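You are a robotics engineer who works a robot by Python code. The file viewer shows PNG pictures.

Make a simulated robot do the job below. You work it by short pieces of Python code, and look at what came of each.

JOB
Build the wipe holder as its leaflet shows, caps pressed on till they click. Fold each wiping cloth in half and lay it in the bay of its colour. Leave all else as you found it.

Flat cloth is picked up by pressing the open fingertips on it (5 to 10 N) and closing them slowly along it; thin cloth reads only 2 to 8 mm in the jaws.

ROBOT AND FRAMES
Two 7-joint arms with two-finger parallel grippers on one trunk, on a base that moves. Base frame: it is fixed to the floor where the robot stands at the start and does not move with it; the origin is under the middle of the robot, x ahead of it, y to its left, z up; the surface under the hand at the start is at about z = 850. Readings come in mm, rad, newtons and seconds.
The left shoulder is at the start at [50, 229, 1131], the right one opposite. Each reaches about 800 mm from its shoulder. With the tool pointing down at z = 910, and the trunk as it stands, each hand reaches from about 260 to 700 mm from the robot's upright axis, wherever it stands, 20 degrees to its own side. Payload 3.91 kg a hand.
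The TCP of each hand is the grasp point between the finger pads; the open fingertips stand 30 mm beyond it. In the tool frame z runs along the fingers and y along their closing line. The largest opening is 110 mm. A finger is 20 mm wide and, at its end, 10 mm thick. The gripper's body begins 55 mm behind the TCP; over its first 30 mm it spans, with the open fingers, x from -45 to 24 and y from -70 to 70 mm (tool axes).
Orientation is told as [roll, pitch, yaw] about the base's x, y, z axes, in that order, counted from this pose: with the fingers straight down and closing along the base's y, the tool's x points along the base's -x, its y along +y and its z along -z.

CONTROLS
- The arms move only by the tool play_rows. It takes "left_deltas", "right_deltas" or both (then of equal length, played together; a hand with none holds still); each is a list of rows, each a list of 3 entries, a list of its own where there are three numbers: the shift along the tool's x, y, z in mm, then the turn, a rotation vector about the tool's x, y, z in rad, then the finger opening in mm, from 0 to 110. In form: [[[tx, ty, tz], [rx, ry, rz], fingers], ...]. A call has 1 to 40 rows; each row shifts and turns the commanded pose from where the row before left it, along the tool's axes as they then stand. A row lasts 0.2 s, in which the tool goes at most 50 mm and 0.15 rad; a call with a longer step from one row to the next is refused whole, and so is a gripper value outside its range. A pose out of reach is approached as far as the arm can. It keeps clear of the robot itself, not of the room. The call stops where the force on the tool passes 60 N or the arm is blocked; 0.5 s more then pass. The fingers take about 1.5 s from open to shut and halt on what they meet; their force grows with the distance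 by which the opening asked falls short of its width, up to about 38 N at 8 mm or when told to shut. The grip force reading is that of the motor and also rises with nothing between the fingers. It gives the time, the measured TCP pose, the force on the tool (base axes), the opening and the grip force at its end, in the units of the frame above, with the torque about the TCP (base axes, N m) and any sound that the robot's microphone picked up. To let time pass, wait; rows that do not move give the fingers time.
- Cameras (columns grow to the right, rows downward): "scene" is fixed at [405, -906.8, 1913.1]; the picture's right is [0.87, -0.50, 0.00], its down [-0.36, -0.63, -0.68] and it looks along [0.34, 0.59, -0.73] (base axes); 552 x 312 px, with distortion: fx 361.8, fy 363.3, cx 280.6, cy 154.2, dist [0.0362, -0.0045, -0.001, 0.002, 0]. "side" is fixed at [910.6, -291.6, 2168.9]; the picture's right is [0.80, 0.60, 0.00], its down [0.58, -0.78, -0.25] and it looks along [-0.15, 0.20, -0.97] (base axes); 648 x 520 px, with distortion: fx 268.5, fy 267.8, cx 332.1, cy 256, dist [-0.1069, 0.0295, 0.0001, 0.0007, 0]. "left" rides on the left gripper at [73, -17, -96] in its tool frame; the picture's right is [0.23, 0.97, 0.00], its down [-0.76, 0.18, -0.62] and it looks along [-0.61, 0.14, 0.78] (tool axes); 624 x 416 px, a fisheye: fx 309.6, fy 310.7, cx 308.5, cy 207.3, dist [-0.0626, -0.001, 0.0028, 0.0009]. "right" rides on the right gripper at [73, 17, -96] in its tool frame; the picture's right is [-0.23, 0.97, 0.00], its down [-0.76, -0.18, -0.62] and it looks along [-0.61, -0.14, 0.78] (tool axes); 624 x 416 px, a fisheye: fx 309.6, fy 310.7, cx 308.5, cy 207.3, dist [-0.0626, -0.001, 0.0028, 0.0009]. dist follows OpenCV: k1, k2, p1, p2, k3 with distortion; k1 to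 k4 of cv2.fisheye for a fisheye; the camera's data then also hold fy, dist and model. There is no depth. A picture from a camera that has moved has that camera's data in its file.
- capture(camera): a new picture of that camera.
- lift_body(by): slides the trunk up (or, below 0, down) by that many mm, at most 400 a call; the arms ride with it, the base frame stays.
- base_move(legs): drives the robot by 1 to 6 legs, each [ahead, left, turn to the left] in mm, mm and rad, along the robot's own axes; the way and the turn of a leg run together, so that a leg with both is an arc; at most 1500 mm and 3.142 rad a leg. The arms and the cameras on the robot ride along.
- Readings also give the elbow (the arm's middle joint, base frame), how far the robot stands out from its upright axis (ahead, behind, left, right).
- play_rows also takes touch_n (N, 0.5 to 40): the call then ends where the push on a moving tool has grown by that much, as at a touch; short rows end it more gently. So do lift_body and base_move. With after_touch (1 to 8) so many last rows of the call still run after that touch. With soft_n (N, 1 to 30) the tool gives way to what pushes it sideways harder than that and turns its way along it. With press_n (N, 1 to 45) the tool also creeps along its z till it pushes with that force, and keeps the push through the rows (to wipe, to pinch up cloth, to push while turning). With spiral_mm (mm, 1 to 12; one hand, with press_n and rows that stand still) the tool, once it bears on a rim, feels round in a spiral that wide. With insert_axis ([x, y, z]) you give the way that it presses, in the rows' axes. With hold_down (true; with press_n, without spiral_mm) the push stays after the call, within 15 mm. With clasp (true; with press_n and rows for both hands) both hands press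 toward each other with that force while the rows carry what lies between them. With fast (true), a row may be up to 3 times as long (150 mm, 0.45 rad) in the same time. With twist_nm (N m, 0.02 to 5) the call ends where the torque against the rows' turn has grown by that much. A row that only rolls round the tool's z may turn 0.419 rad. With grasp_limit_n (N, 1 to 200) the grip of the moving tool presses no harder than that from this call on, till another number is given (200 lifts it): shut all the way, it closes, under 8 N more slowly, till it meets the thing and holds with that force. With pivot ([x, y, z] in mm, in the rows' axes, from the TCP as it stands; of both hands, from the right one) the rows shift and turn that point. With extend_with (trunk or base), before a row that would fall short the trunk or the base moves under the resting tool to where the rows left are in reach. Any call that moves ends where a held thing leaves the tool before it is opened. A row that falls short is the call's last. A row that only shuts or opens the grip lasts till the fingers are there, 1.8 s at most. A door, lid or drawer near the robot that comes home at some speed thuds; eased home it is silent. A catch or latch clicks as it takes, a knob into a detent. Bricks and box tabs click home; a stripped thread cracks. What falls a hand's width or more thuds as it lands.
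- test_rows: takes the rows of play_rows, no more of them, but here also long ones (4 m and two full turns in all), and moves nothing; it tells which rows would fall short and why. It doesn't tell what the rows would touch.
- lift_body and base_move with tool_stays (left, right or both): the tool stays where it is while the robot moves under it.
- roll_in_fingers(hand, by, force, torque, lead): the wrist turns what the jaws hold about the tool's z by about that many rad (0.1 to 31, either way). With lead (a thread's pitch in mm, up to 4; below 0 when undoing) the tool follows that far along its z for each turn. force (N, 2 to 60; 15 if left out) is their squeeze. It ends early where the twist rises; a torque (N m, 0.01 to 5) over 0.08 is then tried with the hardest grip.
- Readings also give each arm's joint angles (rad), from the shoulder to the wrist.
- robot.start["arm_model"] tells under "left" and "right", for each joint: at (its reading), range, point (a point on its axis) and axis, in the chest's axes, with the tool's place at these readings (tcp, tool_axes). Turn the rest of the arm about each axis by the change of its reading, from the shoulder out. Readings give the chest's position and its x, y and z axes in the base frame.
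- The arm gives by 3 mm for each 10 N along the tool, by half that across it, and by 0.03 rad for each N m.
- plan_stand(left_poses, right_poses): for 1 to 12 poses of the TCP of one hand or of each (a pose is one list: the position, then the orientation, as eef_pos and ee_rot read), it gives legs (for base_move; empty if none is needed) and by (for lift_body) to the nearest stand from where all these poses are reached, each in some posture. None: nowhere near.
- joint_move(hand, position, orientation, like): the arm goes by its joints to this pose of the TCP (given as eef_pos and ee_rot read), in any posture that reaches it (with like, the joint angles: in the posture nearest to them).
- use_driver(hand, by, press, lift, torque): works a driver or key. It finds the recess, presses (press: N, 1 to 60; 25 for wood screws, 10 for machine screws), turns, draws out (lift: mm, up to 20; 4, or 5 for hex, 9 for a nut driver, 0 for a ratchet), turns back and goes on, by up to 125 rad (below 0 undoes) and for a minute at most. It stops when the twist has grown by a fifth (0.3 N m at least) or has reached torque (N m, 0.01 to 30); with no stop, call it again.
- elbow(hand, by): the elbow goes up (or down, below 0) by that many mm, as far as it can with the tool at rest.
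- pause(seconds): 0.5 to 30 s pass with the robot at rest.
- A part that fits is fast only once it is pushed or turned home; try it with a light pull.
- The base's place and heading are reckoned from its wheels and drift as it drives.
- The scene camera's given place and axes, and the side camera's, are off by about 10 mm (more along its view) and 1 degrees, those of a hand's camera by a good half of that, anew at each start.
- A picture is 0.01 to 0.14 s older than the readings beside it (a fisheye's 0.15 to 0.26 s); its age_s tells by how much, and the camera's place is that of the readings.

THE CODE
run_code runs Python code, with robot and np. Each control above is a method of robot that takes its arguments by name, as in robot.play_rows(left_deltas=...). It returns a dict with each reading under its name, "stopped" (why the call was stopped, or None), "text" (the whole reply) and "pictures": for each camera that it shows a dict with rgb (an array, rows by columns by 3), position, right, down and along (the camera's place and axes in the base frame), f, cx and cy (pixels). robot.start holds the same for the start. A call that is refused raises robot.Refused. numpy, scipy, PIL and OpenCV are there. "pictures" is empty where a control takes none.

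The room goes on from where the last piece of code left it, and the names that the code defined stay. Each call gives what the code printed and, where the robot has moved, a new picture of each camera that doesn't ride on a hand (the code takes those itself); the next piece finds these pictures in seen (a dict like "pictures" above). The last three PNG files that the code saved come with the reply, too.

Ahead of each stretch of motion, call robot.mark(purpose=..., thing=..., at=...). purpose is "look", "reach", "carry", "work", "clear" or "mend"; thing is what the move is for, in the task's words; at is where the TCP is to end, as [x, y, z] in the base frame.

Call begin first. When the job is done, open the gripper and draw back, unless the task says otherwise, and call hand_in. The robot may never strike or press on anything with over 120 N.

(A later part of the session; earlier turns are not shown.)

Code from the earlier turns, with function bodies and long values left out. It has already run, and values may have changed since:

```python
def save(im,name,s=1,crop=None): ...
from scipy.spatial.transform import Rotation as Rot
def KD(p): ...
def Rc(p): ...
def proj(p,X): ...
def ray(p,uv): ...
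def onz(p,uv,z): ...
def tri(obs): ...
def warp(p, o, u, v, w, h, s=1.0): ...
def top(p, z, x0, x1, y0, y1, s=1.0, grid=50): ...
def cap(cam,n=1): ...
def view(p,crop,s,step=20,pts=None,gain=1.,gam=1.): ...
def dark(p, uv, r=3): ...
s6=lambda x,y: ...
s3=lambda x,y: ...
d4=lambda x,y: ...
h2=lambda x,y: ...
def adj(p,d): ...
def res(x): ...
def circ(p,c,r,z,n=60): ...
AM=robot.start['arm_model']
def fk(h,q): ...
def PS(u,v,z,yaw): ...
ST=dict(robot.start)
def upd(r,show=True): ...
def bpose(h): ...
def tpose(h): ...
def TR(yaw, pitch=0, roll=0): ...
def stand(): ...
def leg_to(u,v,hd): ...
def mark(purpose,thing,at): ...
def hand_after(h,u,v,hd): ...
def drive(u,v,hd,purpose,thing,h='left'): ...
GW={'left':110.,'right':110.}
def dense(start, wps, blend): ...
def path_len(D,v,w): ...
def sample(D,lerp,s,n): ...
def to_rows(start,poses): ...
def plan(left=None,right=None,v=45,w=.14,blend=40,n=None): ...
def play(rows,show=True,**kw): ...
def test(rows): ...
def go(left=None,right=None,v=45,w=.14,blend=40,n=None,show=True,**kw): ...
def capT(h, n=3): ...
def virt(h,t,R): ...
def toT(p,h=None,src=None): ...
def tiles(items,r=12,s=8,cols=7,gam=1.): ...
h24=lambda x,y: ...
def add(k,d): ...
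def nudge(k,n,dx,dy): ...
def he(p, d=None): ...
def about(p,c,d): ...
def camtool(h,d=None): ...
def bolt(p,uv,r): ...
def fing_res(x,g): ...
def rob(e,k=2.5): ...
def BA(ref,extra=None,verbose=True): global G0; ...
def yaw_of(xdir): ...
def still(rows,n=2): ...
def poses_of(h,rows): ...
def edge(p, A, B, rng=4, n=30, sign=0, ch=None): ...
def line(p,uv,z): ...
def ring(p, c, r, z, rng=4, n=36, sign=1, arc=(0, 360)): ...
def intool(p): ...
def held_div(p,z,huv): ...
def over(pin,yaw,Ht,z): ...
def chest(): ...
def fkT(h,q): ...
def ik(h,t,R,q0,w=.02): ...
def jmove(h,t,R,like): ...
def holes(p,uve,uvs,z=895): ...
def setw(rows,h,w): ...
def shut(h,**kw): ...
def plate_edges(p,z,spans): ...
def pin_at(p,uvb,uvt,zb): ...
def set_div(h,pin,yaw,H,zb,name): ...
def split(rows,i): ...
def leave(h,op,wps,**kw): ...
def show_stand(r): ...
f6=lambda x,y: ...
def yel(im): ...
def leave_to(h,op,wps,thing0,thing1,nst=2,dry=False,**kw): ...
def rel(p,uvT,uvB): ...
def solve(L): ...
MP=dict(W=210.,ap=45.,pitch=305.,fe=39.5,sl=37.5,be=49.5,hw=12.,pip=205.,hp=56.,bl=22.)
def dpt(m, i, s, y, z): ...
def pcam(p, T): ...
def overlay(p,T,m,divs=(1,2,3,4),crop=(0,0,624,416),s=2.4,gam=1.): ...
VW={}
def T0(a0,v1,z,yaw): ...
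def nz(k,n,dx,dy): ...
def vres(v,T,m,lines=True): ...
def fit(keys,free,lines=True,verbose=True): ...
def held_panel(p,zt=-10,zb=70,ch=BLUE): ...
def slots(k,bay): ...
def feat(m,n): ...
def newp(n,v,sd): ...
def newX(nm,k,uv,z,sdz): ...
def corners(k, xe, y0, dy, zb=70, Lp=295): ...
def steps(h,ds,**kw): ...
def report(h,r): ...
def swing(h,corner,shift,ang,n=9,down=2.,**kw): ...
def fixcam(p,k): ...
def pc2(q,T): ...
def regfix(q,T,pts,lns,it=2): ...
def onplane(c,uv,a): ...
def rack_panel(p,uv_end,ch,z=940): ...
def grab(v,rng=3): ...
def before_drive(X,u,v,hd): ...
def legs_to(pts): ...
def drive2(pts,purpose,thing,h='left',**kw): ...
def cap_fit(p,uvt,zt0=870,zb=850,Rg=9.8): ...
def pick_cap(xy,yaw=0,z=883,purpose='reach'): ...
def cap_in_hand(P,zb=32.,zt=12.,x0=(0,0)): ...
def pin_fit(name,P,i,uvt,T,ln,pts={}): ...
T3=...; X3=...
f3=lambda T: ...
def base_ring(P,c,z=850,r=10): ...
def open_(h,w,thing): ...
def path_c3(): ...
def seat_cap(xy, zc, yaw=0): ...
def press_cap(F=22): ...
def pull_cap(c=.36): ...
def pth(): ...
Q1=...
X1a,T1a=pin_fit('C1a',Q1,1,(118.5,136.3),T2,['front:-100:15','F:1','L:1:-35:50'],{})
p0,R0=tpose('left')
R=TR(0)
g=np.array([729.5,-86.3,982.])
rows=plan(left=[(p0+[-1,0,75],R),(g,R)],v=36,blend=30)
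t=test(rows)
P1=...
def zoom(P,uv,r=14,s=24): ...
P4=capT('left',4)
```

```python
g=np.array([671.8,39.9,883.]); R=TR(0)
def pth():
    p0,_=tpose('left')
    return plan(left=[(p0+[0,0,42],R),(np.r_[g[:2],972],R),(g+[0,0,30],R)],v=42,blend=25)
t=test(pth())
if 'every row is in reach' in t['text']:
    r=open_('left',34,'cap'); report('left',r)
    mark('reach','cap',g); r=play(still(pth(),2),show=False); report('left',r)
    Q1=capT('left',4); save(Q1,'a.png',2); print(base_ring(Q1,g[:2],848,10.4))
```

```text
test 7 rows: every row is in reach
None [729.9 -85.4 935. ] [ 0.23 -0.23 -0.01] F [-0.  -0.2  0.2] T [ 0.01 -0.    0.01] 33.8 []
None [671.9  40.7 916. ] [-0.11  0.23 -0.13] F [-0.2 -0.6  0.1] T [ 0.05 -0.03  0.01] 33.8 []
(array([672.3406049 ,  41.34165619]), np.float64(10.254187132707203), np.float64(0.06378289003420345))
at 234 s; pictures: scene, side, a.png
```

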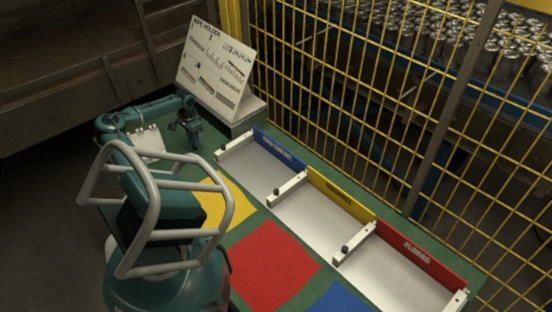

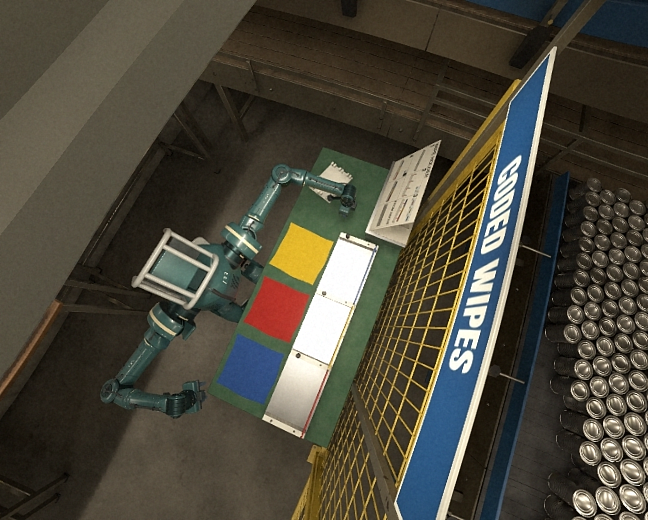

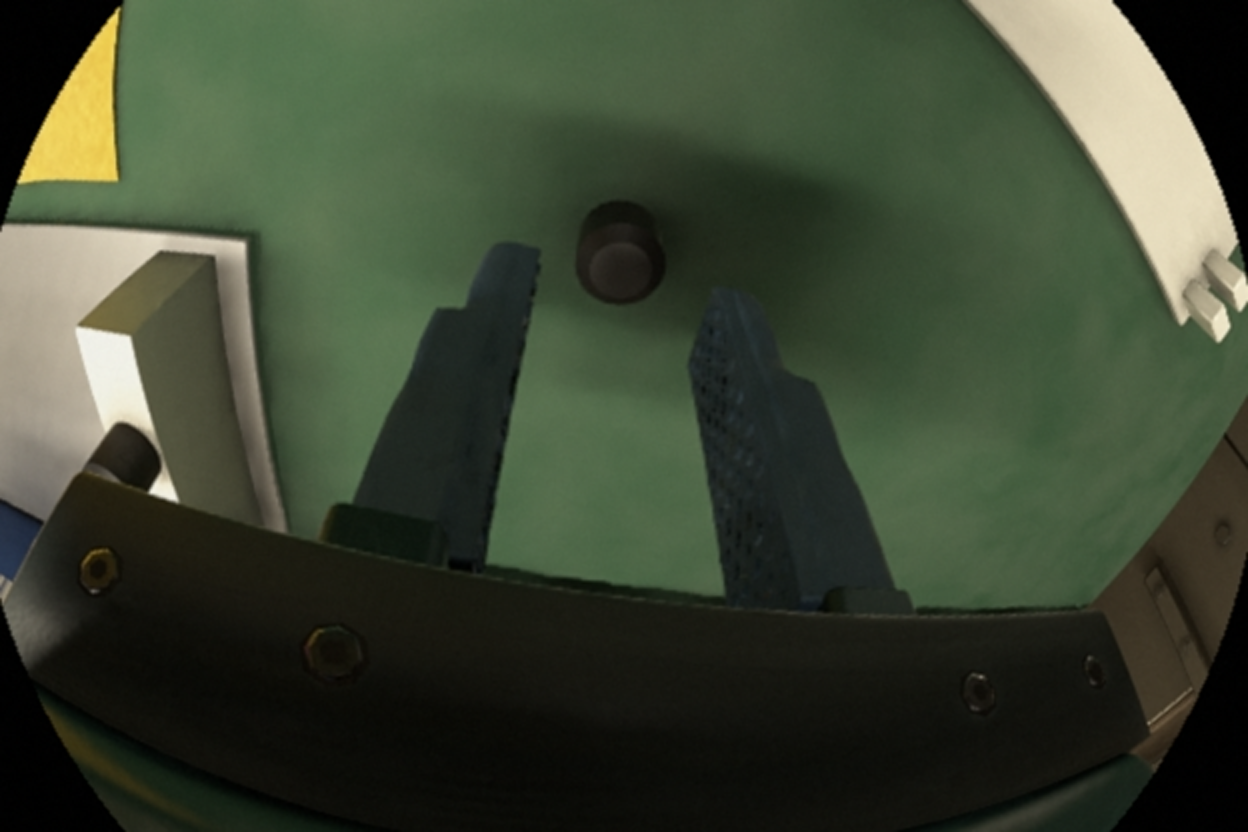

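```python
g=np.array([672.2,41.3,883.]); R=TR(0)
mark('reach','cap',g); r=play(still(plan(left=[(g+[0,0,8],R),(g,R)],v=14,blend=6),1),show=False); report('left',r)
r=shut('left',show=False); report('left',r); print(ST['left_gripper_force'])
Q3=capT('left',5); save(view(Q3,(250,100,370,210),6,gam=.5),'a.png')
def bd(X,R,S):
    s,h0=stand(); return before_drive(X,*S),Rot.from_euler('z',h0-S[2],degrees=True).as_matrix()@R
p0,_=tpose('left')
for S in((198,-730,-35),(205,-730,-30),(190,-745,-35),(185,-760,-30)):
    a=bd([724,-1008,985],R,S); b=bd([724,-1008,930],R,S)
    print(S,a[0].round())
    test(plan(left=[(p0+[0,0,100],R),a,b],v=48))
```

```text
None [672.6  41.2 882.9] [-0.23  0.11  0.5 ] F [-0.3 -0.4  0.1] T [ 0.05 -0.03  0.  ] 33.8 []
None [672.5  41.1 883. ] [-0.23  0.11  0.5 ] F [-0.4 -0.4  0. ] T [ 0.05 -0.06  0.  ] 20.0 []
37.8
(198, -730, -35) [ 823. -624.  985.]
test 18 rows: every row is in reach
(205, -730, -30) [ 806. -676.  985.]
test 19 rows: every row is in reach
(190, -745, -35) [ 826. -607.  985.]
test 18 rows: every row is in reach
(185, -760, -30) [ 818. -642.  985.]
test 19 rows: every row is in reach
at 236 s; pictures: scene, side, a.png
```

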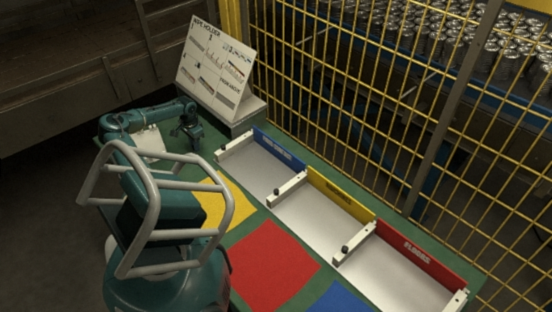

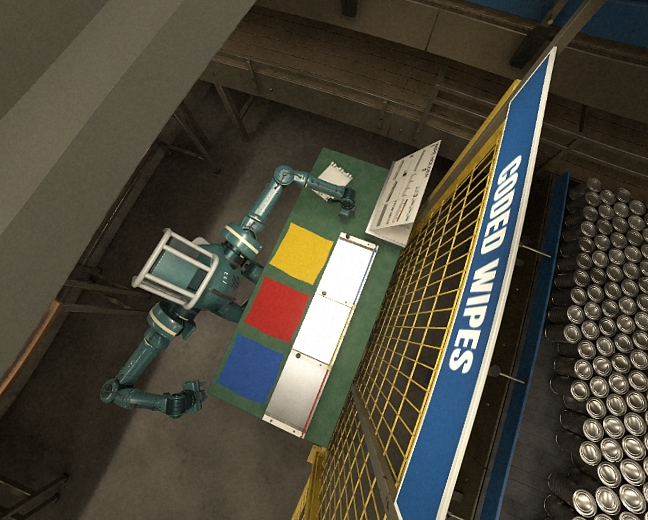

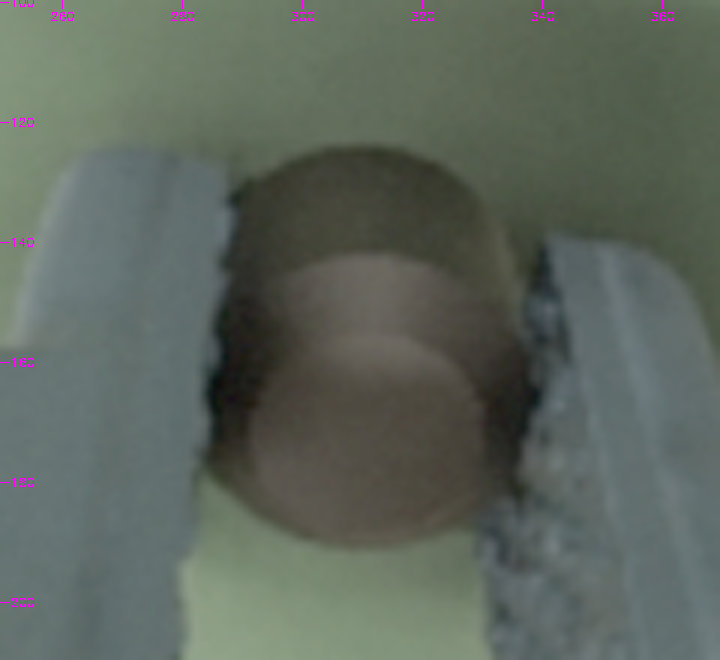

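```python
def long_rows(h,poses):
    st=tpose(h); return to_rows(st,[(p,R_,GW[h]) for p,R_ in poses])
pr,Rr=tpose('right')
for S in((205,-730,-30),(210,-730,-25),(198,-730,-35)):
    B=lambda X,R_:bd(X,R_,S)
    L=[(p0+[0,0,100],R),B([724,-1008,985],R),B([724,-1008,930],R),B([724,-1008,985],R),B([538,-758,950],TR(-90)),B([538,-758,950],TR(-90)),B([538,-758,882],TR(-90)),B([538,-758,1060],TR(-90))]
    Rt=[(pr,Rr)]*5+[B([538,-928,950],TR(90)),B([538,-928,882],TR(90)),B([538,-928,1060],TR(90))]
    print(S); t=test(dict(left_deltas=long_rows('left',L),right_deltas=long_rows('right',Rt)))
print(ST["left joints allow a turn about the tool's z of"],ST["right joints allow a turn about the tool's z of"],AM['right']['range'])
```

```text
(205, -730, -30)
test 8 rows: every row is in reach
(210, -730, -25)
test 8 rows: every row is in reach
(198, -730, -35)
test 8 rows: every row is in reach
[2.793, -3.142] [3.142, -2.793] [[-1.15192, 2.96706], [-0.40143, 2.56563], [-2.56563, 2.56563], [0.03491, 2.51327], [-2.86234, 2.86234], [-2.00713, 2.00713], [-3.00197, 3.00197]]
at 236 s; pictures: scene, side
```

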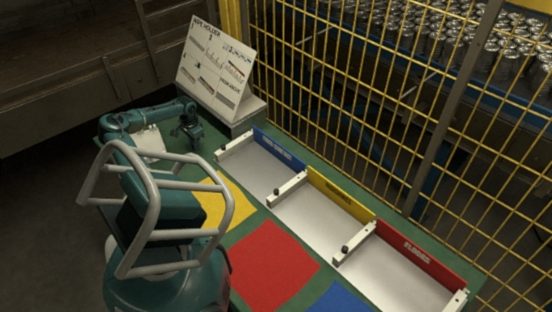

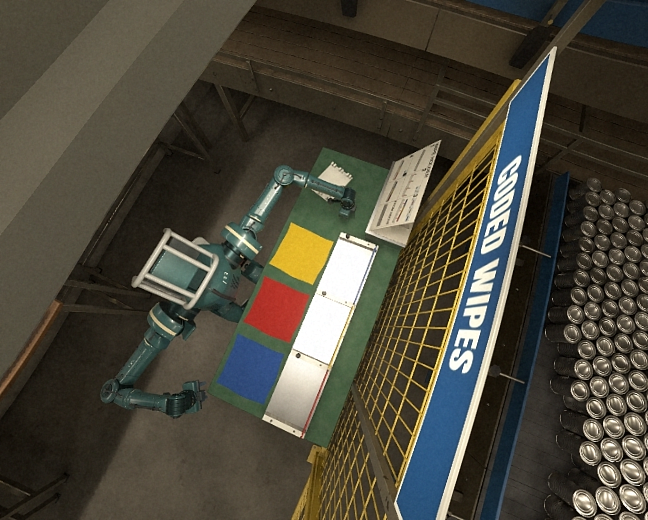

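```python
S=(200,-735,-30); R=TR(0); p0,_=tpose('left'); a=bd([724,-1008,984],R,S)
rows=plan(left=[(p0+[0,0,95],R),(np.array([690,-120,992.]),R),a],v=46,blend=35); t=test(rows)
if 'every row is in reach' in t['text']:
    mark('carry','cap',a[0]); r=play(rows,show=False); report('left',r)
    if not r['stopped'] and ST['left_width']>17:
        r=drive(*S,'carry','cap','left')
        P1=capT('left',4); save(view(P1,(240,70,380,210),7,gam=.7),'a.png'); save(P1,'b.png',2)
```

```text
test 19 rows: every row is in reach
None [ 806.8 -670.8  983.6] [-0.11 -0.4  13.51] F [-0.4 -0.   0. ] T [-0.01 -0.05 -0.01] 20.0 []
t 242.5 stopped: None
left [  720.6 -1006.4   983.5] [ 0.   -0.29 -0.42] F [-0.2  0.   0. ] w 20.0 g 38.0 q [ 1.55  0.02 -1.34  0.81  1.39 -1.72  1.29]
right [  277.2 -1206.7  1029.9] [ 0.4   0.29 18.03] F [-0.  -0.1  0.2] w 45.5 g 0.0 q [ 1.61  1.57 -1.29  2.22  1.78 -1.84 -0.16]
['stops so far: 2']
(array([ 200.6, -731.8, 1132.7]), -30.2) [372.1, -660.8, -0.277]
at 242 s; pictures: scene, side, a.png, b.png
```

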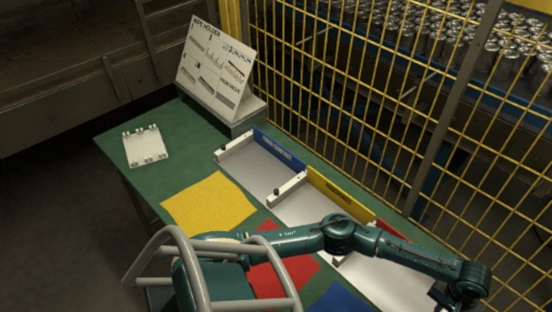

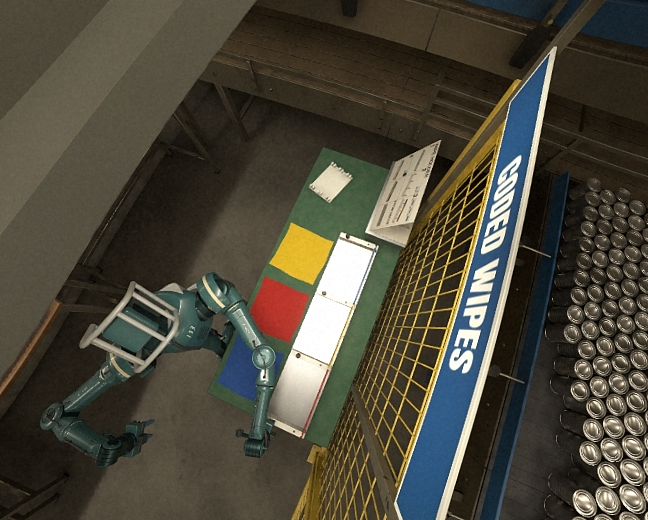

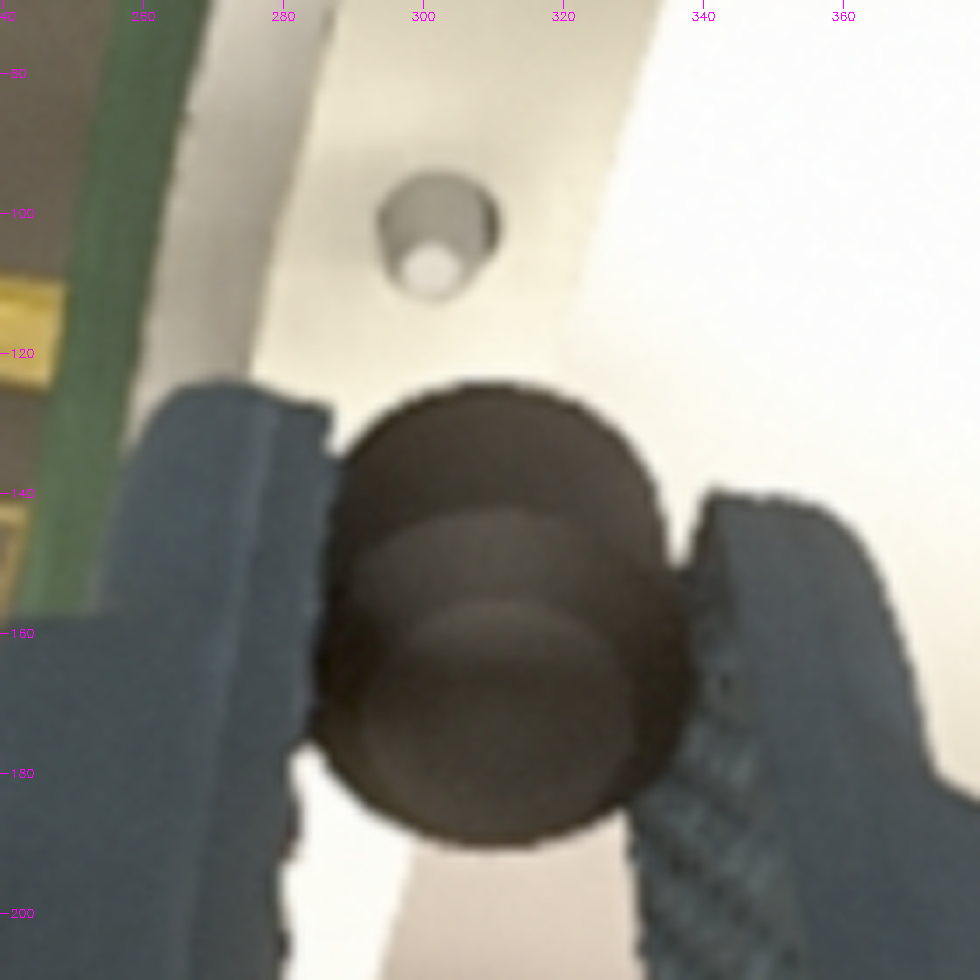

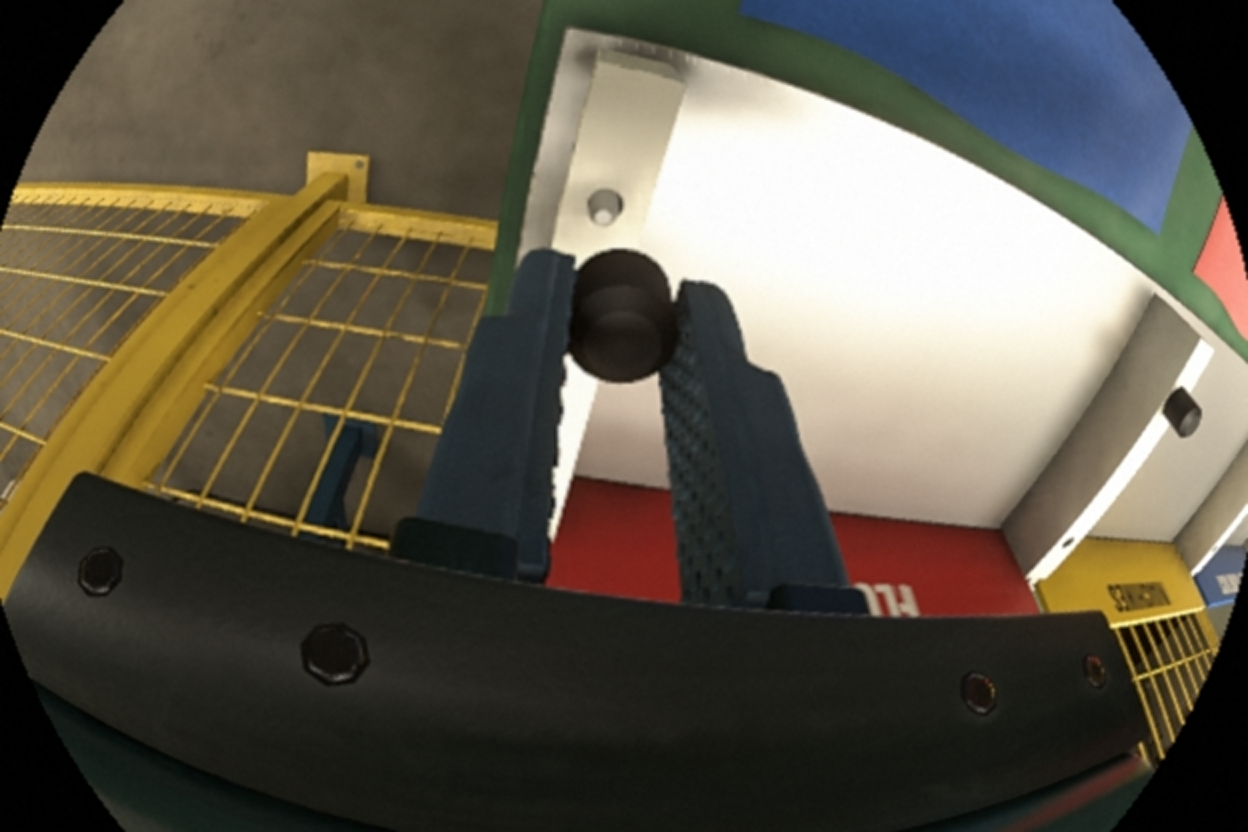

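```python
X4,T4=pin_fit('C4',P1,4,(301.2,107.8),T3,['front:-690:-900','F:4','R:4:-35:5','R:3:-30:-15','R:3:20:100'],{'hs:3':dark(P1,(534,271),2)})
save(overlay(P1,T4,MP),'a.png')
```

```text
ring [  717.75 -1010.93] 1.82 0.05 [301.1 107.8]
cost 21.7 {}
C4 [679.8 -85.1 848.8] [-0.29  0.92 -0.43] {'T:4': [0.7, -0.3], 'hs:3': [0.2, -0.5], 'front:-690:-900': (0.43, 0.23), 'F:4': (-0.1, 0.36), 'R:4:-35:5': (-0.58, 0.66), 'R:3:-30:-15': (0.08, 0.05), 'R:3:20:100': (-0.0, 0.05)}
pin [  718.57 -1010.78   909.25]
at 242 s; pictures: a.png
```

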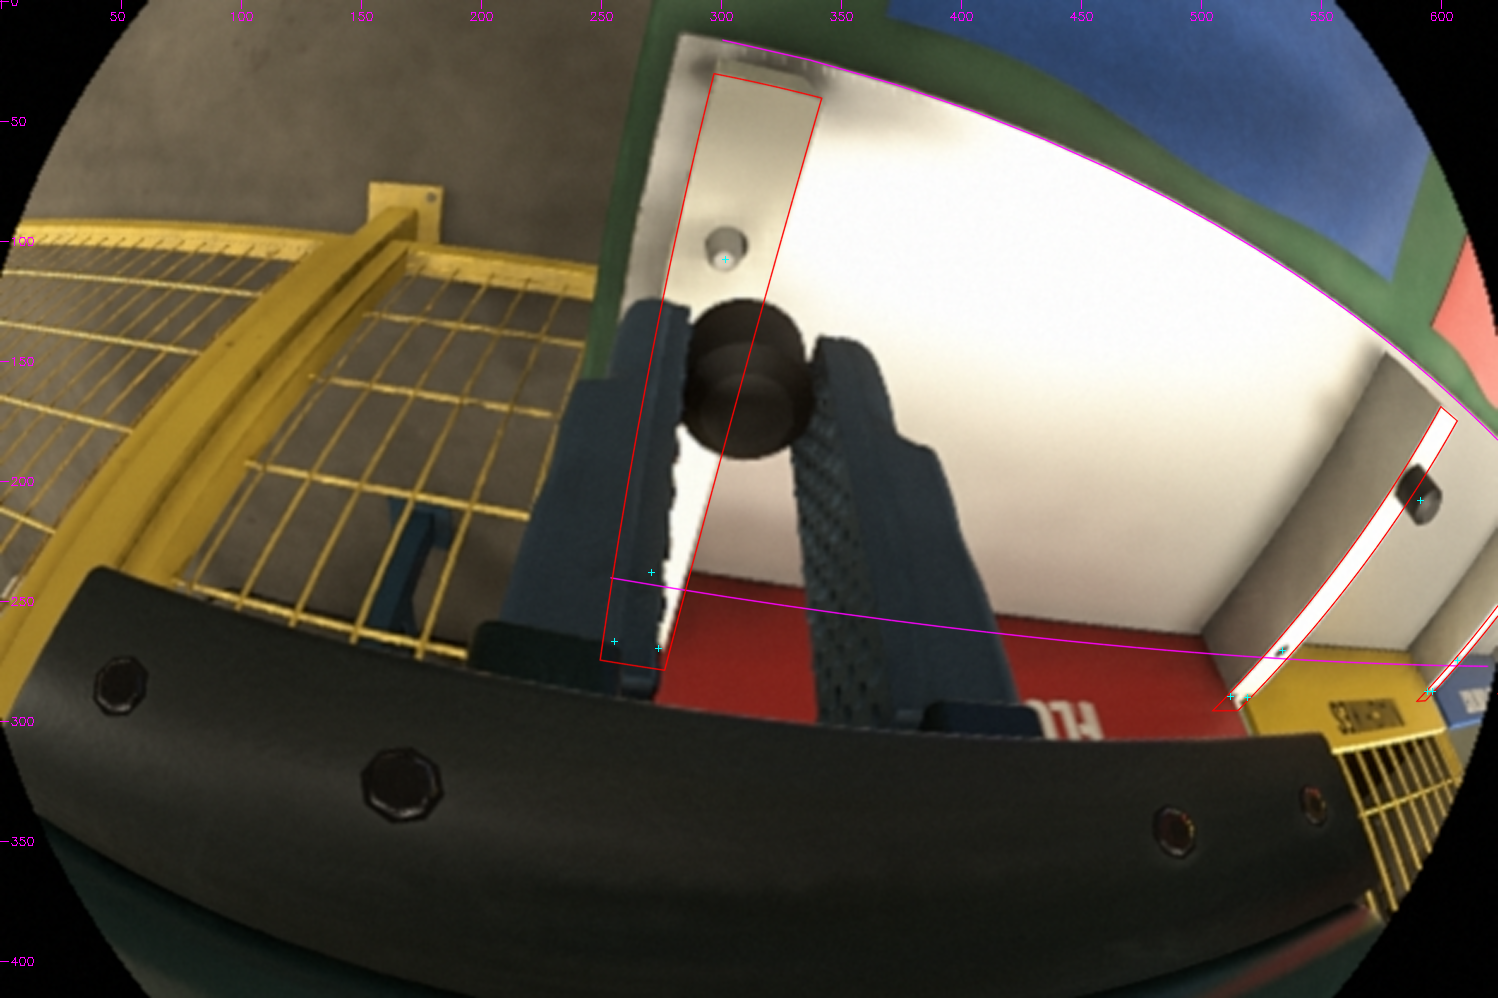

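```python
r=seat_cap(np.array([718.4,-1010.4]),946.3)
if tpose('left')[0][2]<939:
    if press_cap(): pull_cap(.58)
P4=capT('left',4); save(view(P4,(270,100,350,200),8,gam=.5),'a.png')
```

```text
None [  717.5 -1010.9   950.1] [ 0.11 -0.29  0.1 ] F [-0.1 -0.1  0.2] T [-0.01 -0.01  0.  ] 20.0 []
stopped in row 6 (left hand): the force on the tool changed by as much as was asked; the commanded pose now lies on the row's line, as far along as the tool got [  718.9 -1010.8   945.5] [ 0.   -0.29  0.1 ] F [-0.1  0.1  1.4] T [-0.   -0.02  0.  ] 20.0 []
at 245 s; pictures: scene, side, a.png
```

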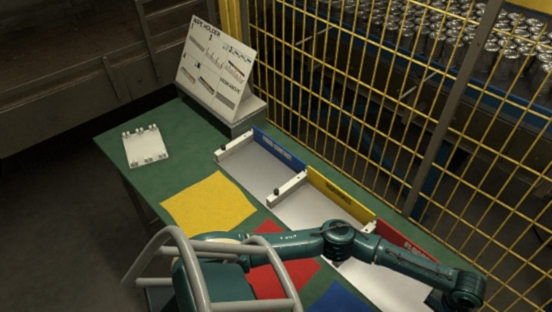

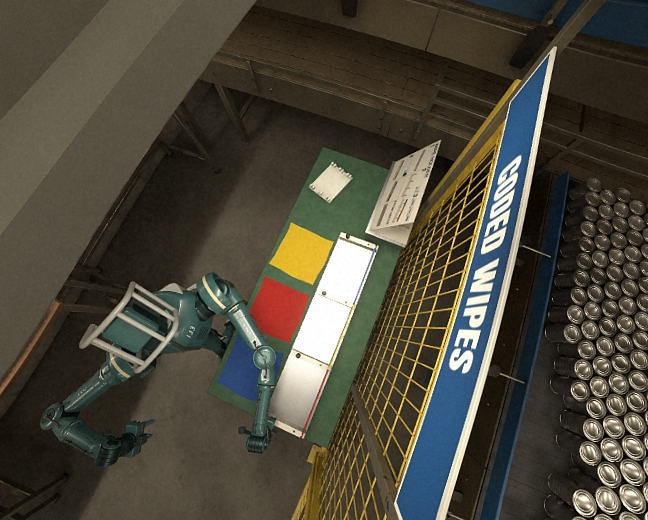

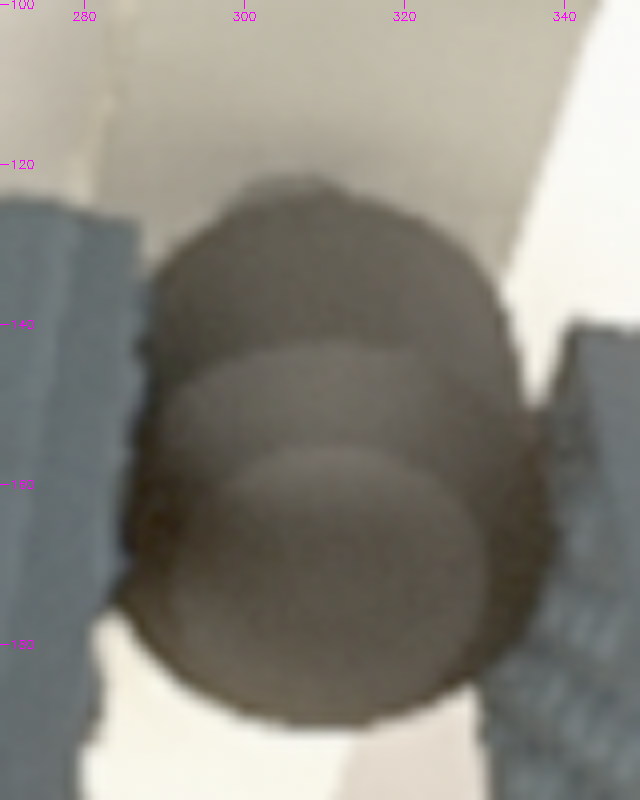

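```python
VW['C4b']=dict(p=P4,T=T4.copy(),pts={},ln=['front:-690:-900','F:4','R:4:-35:-15','R:3:-30:-15','R:3:20:100'],ed={})
for rng in(4,2.5): grab(VW['C4b'],rng); fit(['C4b'],[],verbose=rng<3)
f4=lambda T:T[:3]+Rot.from_rotvec(T[3:]).apply(feat(MP,'T:4'))
print(X4+f4(VW['C4b']['T'])-f4(T4))
P3_=VW['C3c']['p']
for P,uv in((P3_,(311.5,120.0)),(P4,(306.3,121.3))):
    print(onz(intool(P),[uv],47.4).round(2))
# same edge in the hover pictures relative to the pin's top
for nm,uv,X in(('C3',(299,97.3),X3),('C4',(302.3,94),X4)):
    print(nm,(onz(he(VW[nm]['p']),[uv],X[2]-11.5)[0]-X).round(2))
save(overlay(P4,VW['C4b']['T'],MP),'a.png')
```

```text
cost 20.0 {}
C4b [676.2 -86.4 852.6] [ 0.06  0.81 -0.25] {'front:-690:-900': (0.09, 0.24), 'F:4': (0.34, 0.9), 'R:4:-35:-15': (0.17, 0.68), 'R:3:-30:-15': (0.03, 0.05), 'R:3:20:100': (-0.02, 0.05)}
[  717.76546885 -1012.22228774   907.60943228]
[[ 7.57 -0.4  47.4 ]]
[[ 6.43 -2.49 47.4 ]]
C3 [ -4.35  -0.44 -11.5 ]
C4 [ -4.12  -0.36 -11.5 ]
at 245 s; pictures: a.png
```

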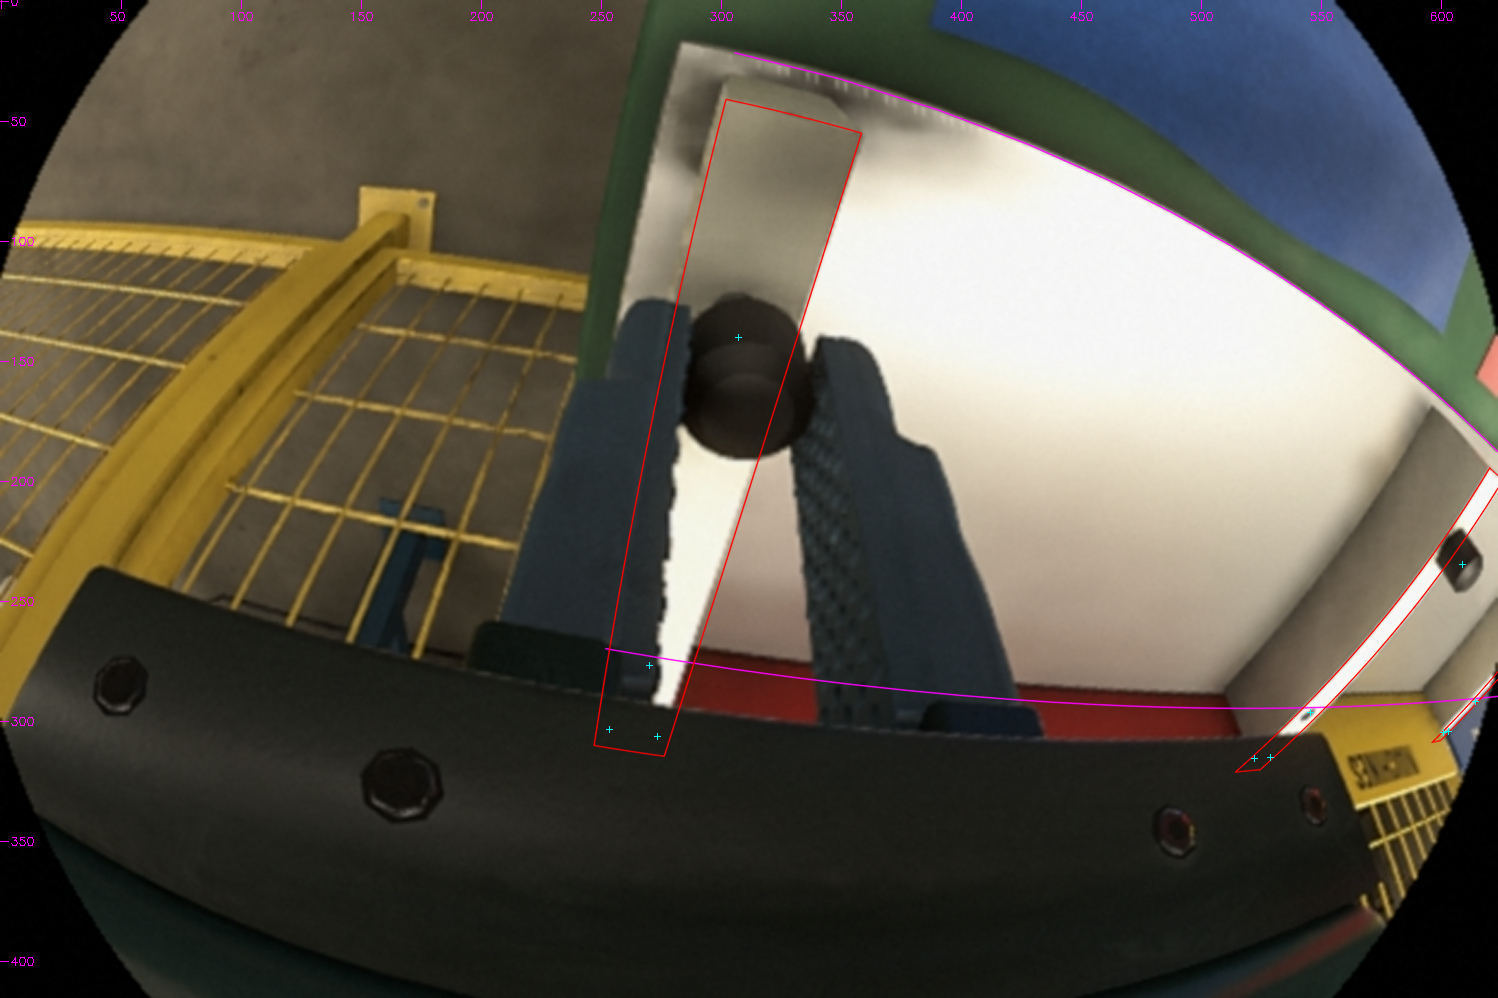

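```python
mark('work','cap',[717.5,-1012.4,934])
r=steps('left',[[-.8,-.9,.6],[-.7,-.7,0],[0,0,-1.5]]+[[0,0,-1.9]]*6,touch_n=8)
if tpose('left')[0][2]<939:
    if press_cap(): pull_cap(.6)
P4=capT('left',4); save(view(P4,(270,100,350,200),8,gam=.5),'a.png')
```

```text
None [  717.2 -1012.5   934.9] [0.  0.  0.1] F [ 1.2 -2.9  4.2] T [-0.05 -0.03  0.01] 20.0 []
None [  717.4 -1012.8   933.7] [-0.4  -0.11  0.1 ] F [ 1.  -1.7 22. ] T [-0.01  0.05  0.  ] 20.0 ['heard: snap']
None [  717.6 -1012.9   933.8] [-0.29  0.29  0.1 ] F [ 0.8 -3.8 -5.4] T [-0.27  0.02  0.  ] 20.0 []
rise 0.09999999999990905 F -5.4
at 249 s; pictures: scene, side, a.png
```

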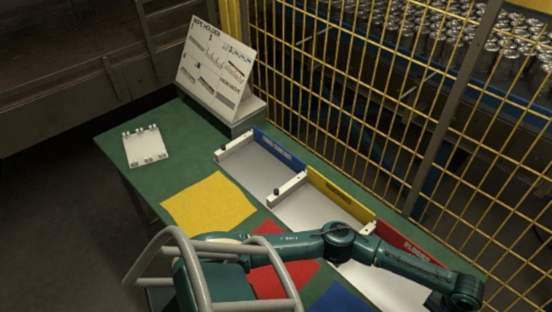

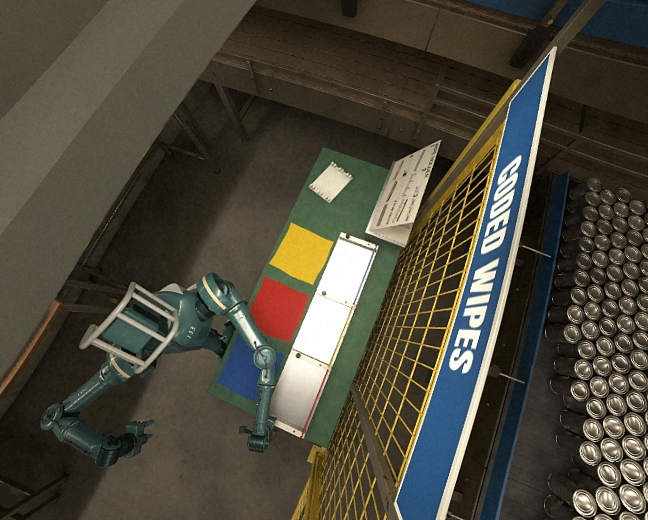

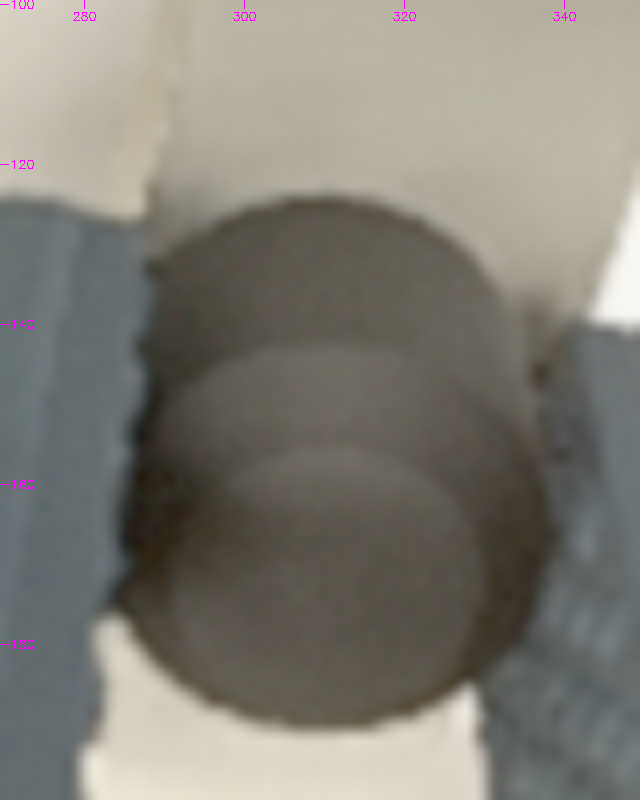

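```python
gl=np.array([537,-762,985.]); gr=np.array([537,-932,985.])
def pth():
    p0,R0=tpose('left'); pr,Rr=tpose('right')
    return plan(left=[(p0+[0,0,50],R0,40),(gl,TR(-90),50)],right=[(pr+[30,10,0],TR(30),48),(gr,TR(90),50)],v=42,w=.13,blend=25)
t=test(pth())
if 'every row is in reach' in t['text']:
    r=open_('left',34,'cap'); report('left',r)
    mark('reach','blue wiping cloth',[537,-762,882]); r=play(still(pth(),2))
    BL=capT('left',4); BR=capT('right',4); save(BL,'a.png',2); save(BR,'b.png',2)
```

```text
test 14 rows: every row is in reach
None [  717.7 -1012.8   933.7] [-0.29  0.29  0.1 ] F [-0.1  0.1  0.1] T [-0.03 -0.01  0.  ] 33.8 []
t 254.0 stopped: None
left [ 537.1 -761.   989.2] [  0.52   0.4  -90.37] F [ 0.2 -0.3  0. ] w 49.9 g 0.0 q [ 1.51  0.8  -1.31  2.35  1.68 -1.76  0.5 ]
right [ 536.6 -931.3  985.1] [ 0.17  0.11 89.88] F [-0.1 -0.1  0.3] w 48.5 g 0.1 q [ 1.57  0.29 -1.43  1.79  1.6  -1.71 -0.59]
["left joints allow a turn about the tool's z of: [3.491, -2.443]", "right joints allow a turn about the tool's z of: [3.665, -2.269]", 'stops so far: 2']
at 254 s; pictures: scene, side, a.png, b.png
```

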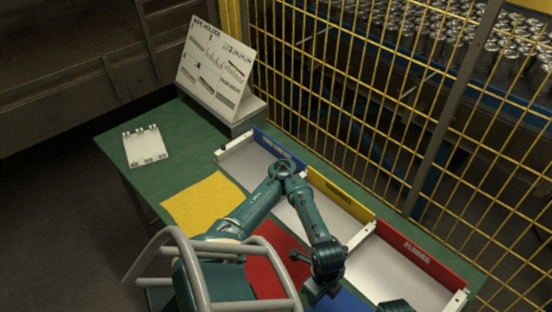

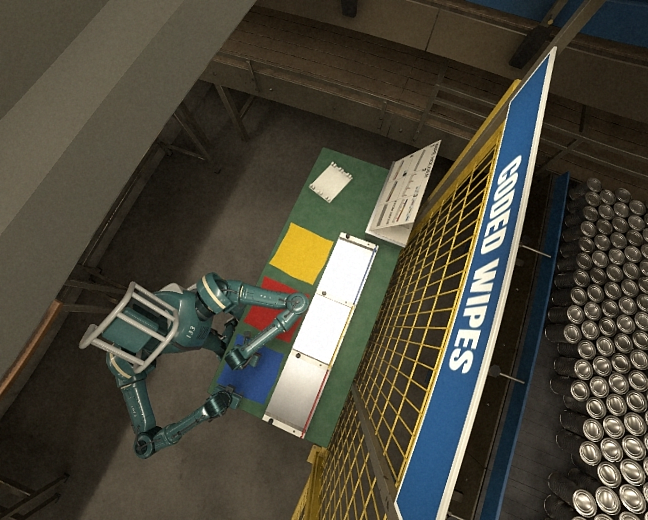

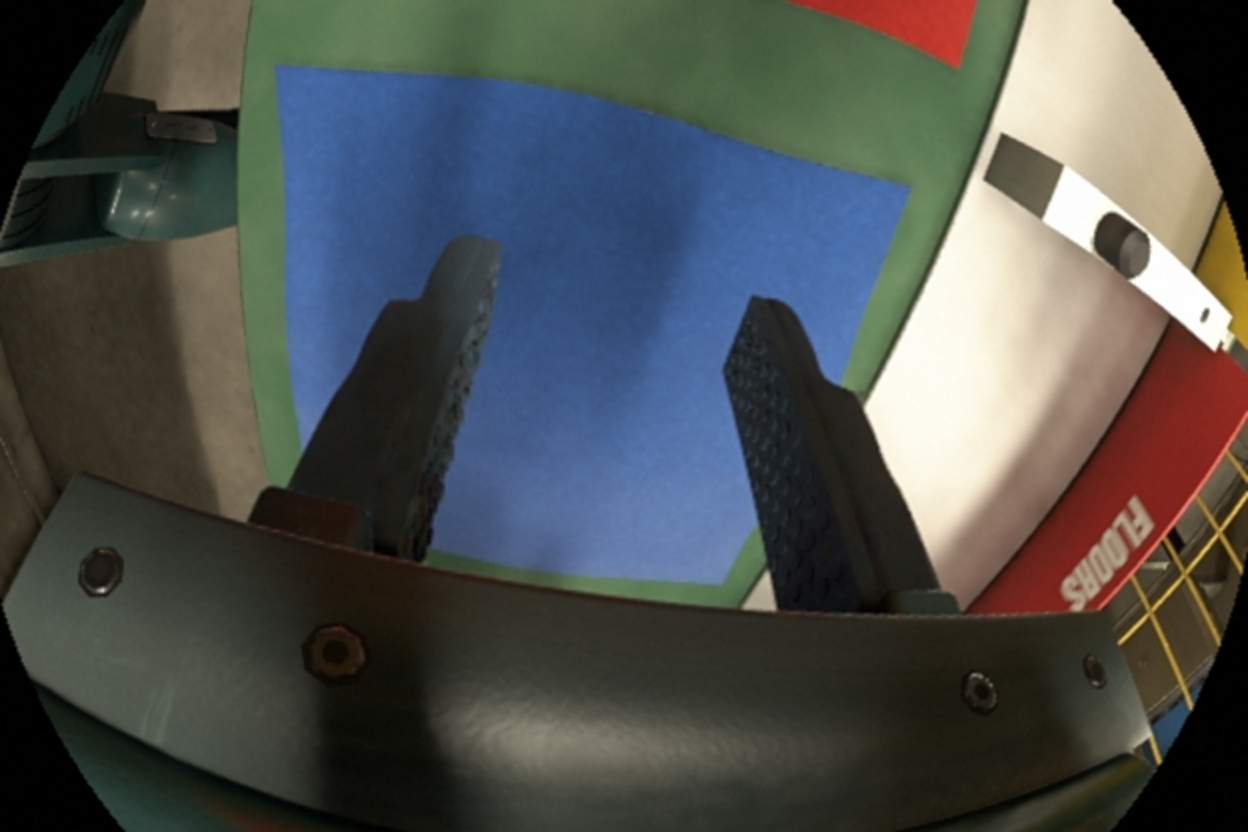

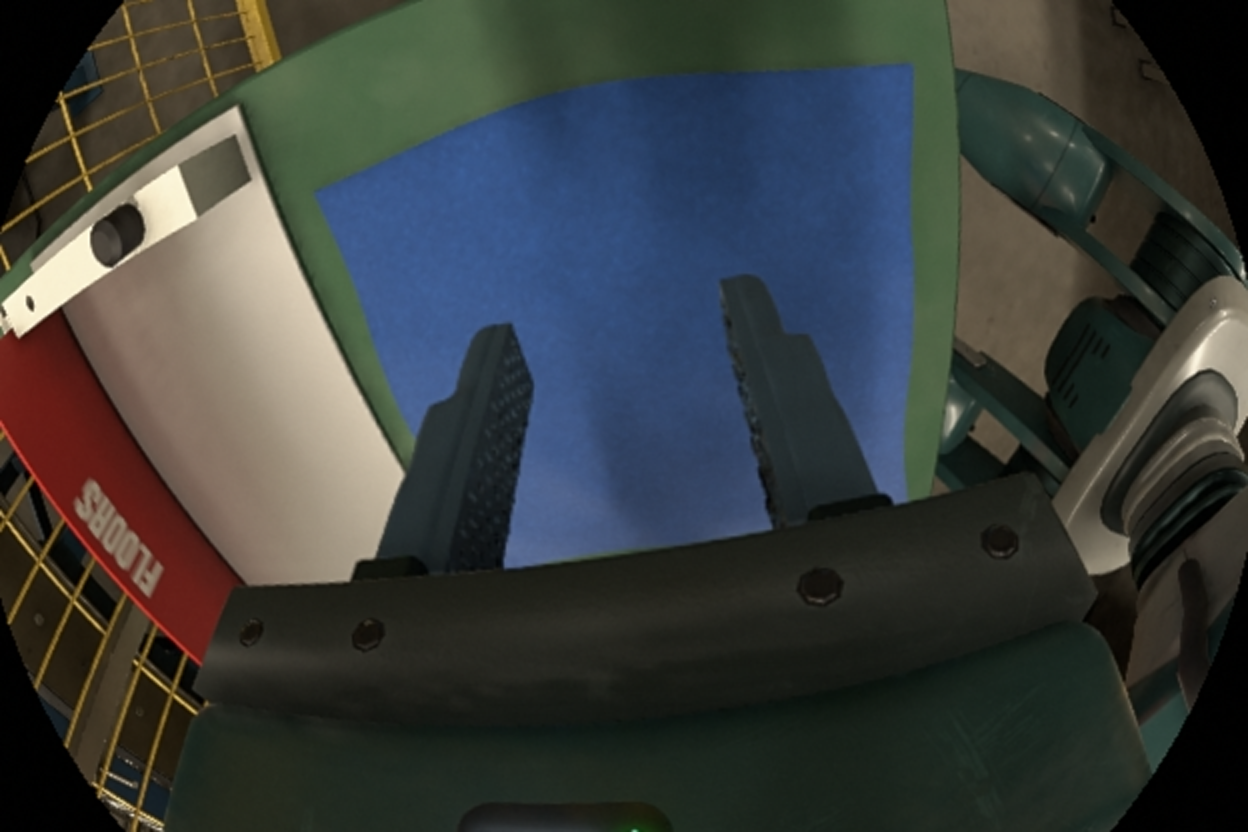

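```python
H2=lambda *a:[((x+.5)/2-.5,(y+.5)/2-.5) for x,y in a]
for z in(849,852):
    print(z,'left',onz(he(BL),H2((275,66),(912,187),(722,583)),z).round(1)); print('right',onz(he(BR),H2((913,64),(315,192)),z).round(1))
save(np.hstack([top(he(BL),851,380,760,-1040,-660,1.6),top(he(BR),851,380,760,-1040,-660,1.6)]),'a.png')
```

```text
849 left [[ 399.9 -734.4  849. ]
 [ 655.2 -733.2  849. ]
 [ 657.7 -985.6  849. ]]
right [[ 408.9 -971.6  849. ]
 [ 660.  -971.7  849. ]]
852 left [[ 401.5 -734.   852. ]
 [ 653.4 -732.8  852. ]
 [ 655.9 -981.7  852. ]]
right [[ 410.3 -972.   852. ]
 [ 658.2 -972.1  852. ]]
at 254 s; pictures: a.png
```

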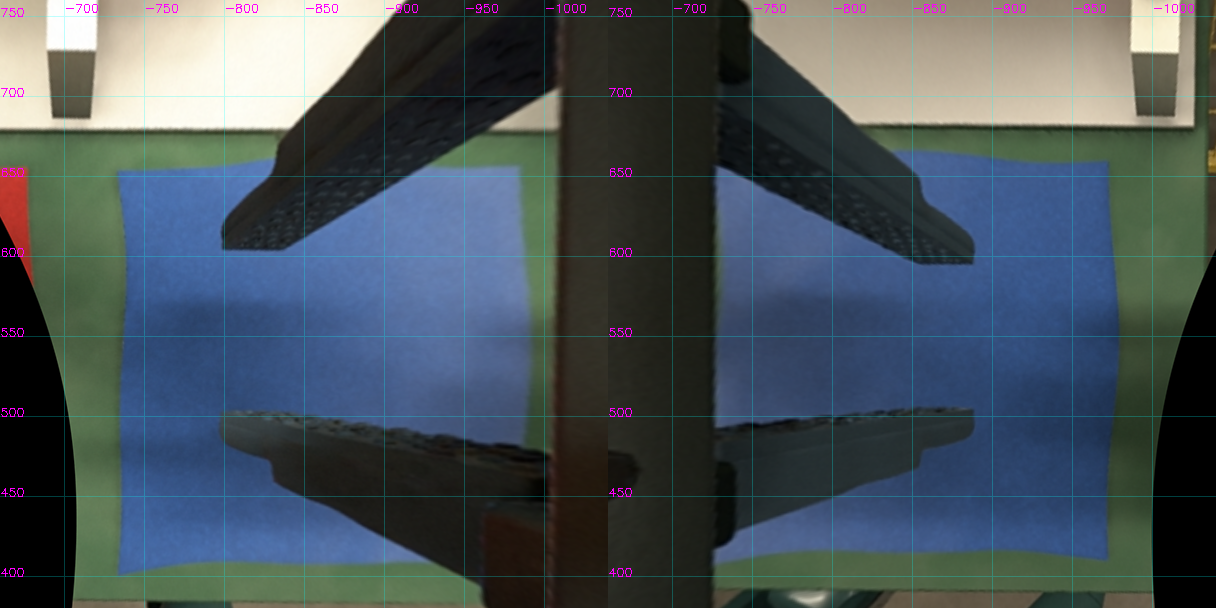

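```python
def rep2(r):
    for h in('left','right'): report(h,r)
def zero_rows(ws): return {h+'_deltas':[[[0,0,0],[0,0,0],float(w)] for w in ws] for h in('left','right')}
gl=np.array([530.5,-773,890.]); gr=np.array([536.5,-939,887.])
rows=plan(left=[(gl+[0,0,25],TR(-90)),(gl,TR(-90))],right=[(gr+[0,0,25],TR(90)),(gr,TR(90))],v=26,blend=15); t=test(rows)
if 'every row is in reach' in t['text']:
    mark('reach','blue wiping cloth',gl-[0,0,7]); r=play(rows,show=False); rep2(r)
    r=play(zero_rows([50]*4),show=False,press_n=7); rep2(r); print([l for l in r['text'].split('\n') if 'press' in l or 'mean' in l])
    B1=capT('left',3); B2=capT('right',3); save(B1,'a.png',2); save(B2,'b.png',2)
```

```text
test 5 rows: every row is in reach
None [ 529.9 -773.4  889.8] [ -0.29  -0.23 -89.8 ] F [-0.1 -0.2  0.5] T [ 0.02 -0.    0.  ] 49.9 []
None [ 536.6 -938.7  885.9] [-0.17 -0.17 90.51] F [-0.2  0.   0.2] T [-0.02 -0.03  0.02] 48.5 []
None [ 529.5 -773.   883.1] [ -0.11  -0.23 -89.8 ] F [-0.   0.4  6.7] T [ 0.02 -0.08  0.  ] 49.9 []
None [ 536.5 -939.   880.2] [-0.4  -0.11 90.4 ] F [-1.1 -0.4  8.4] T [-0.08  0.04  0.  ] 48.5 []
['left_mean force: [0.0, -0.1, 1.31]', 'right_mean force: [-0.56, -0.19, 2.89]']
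at 257 s; pictures: scene, side, a.png, b.png
```

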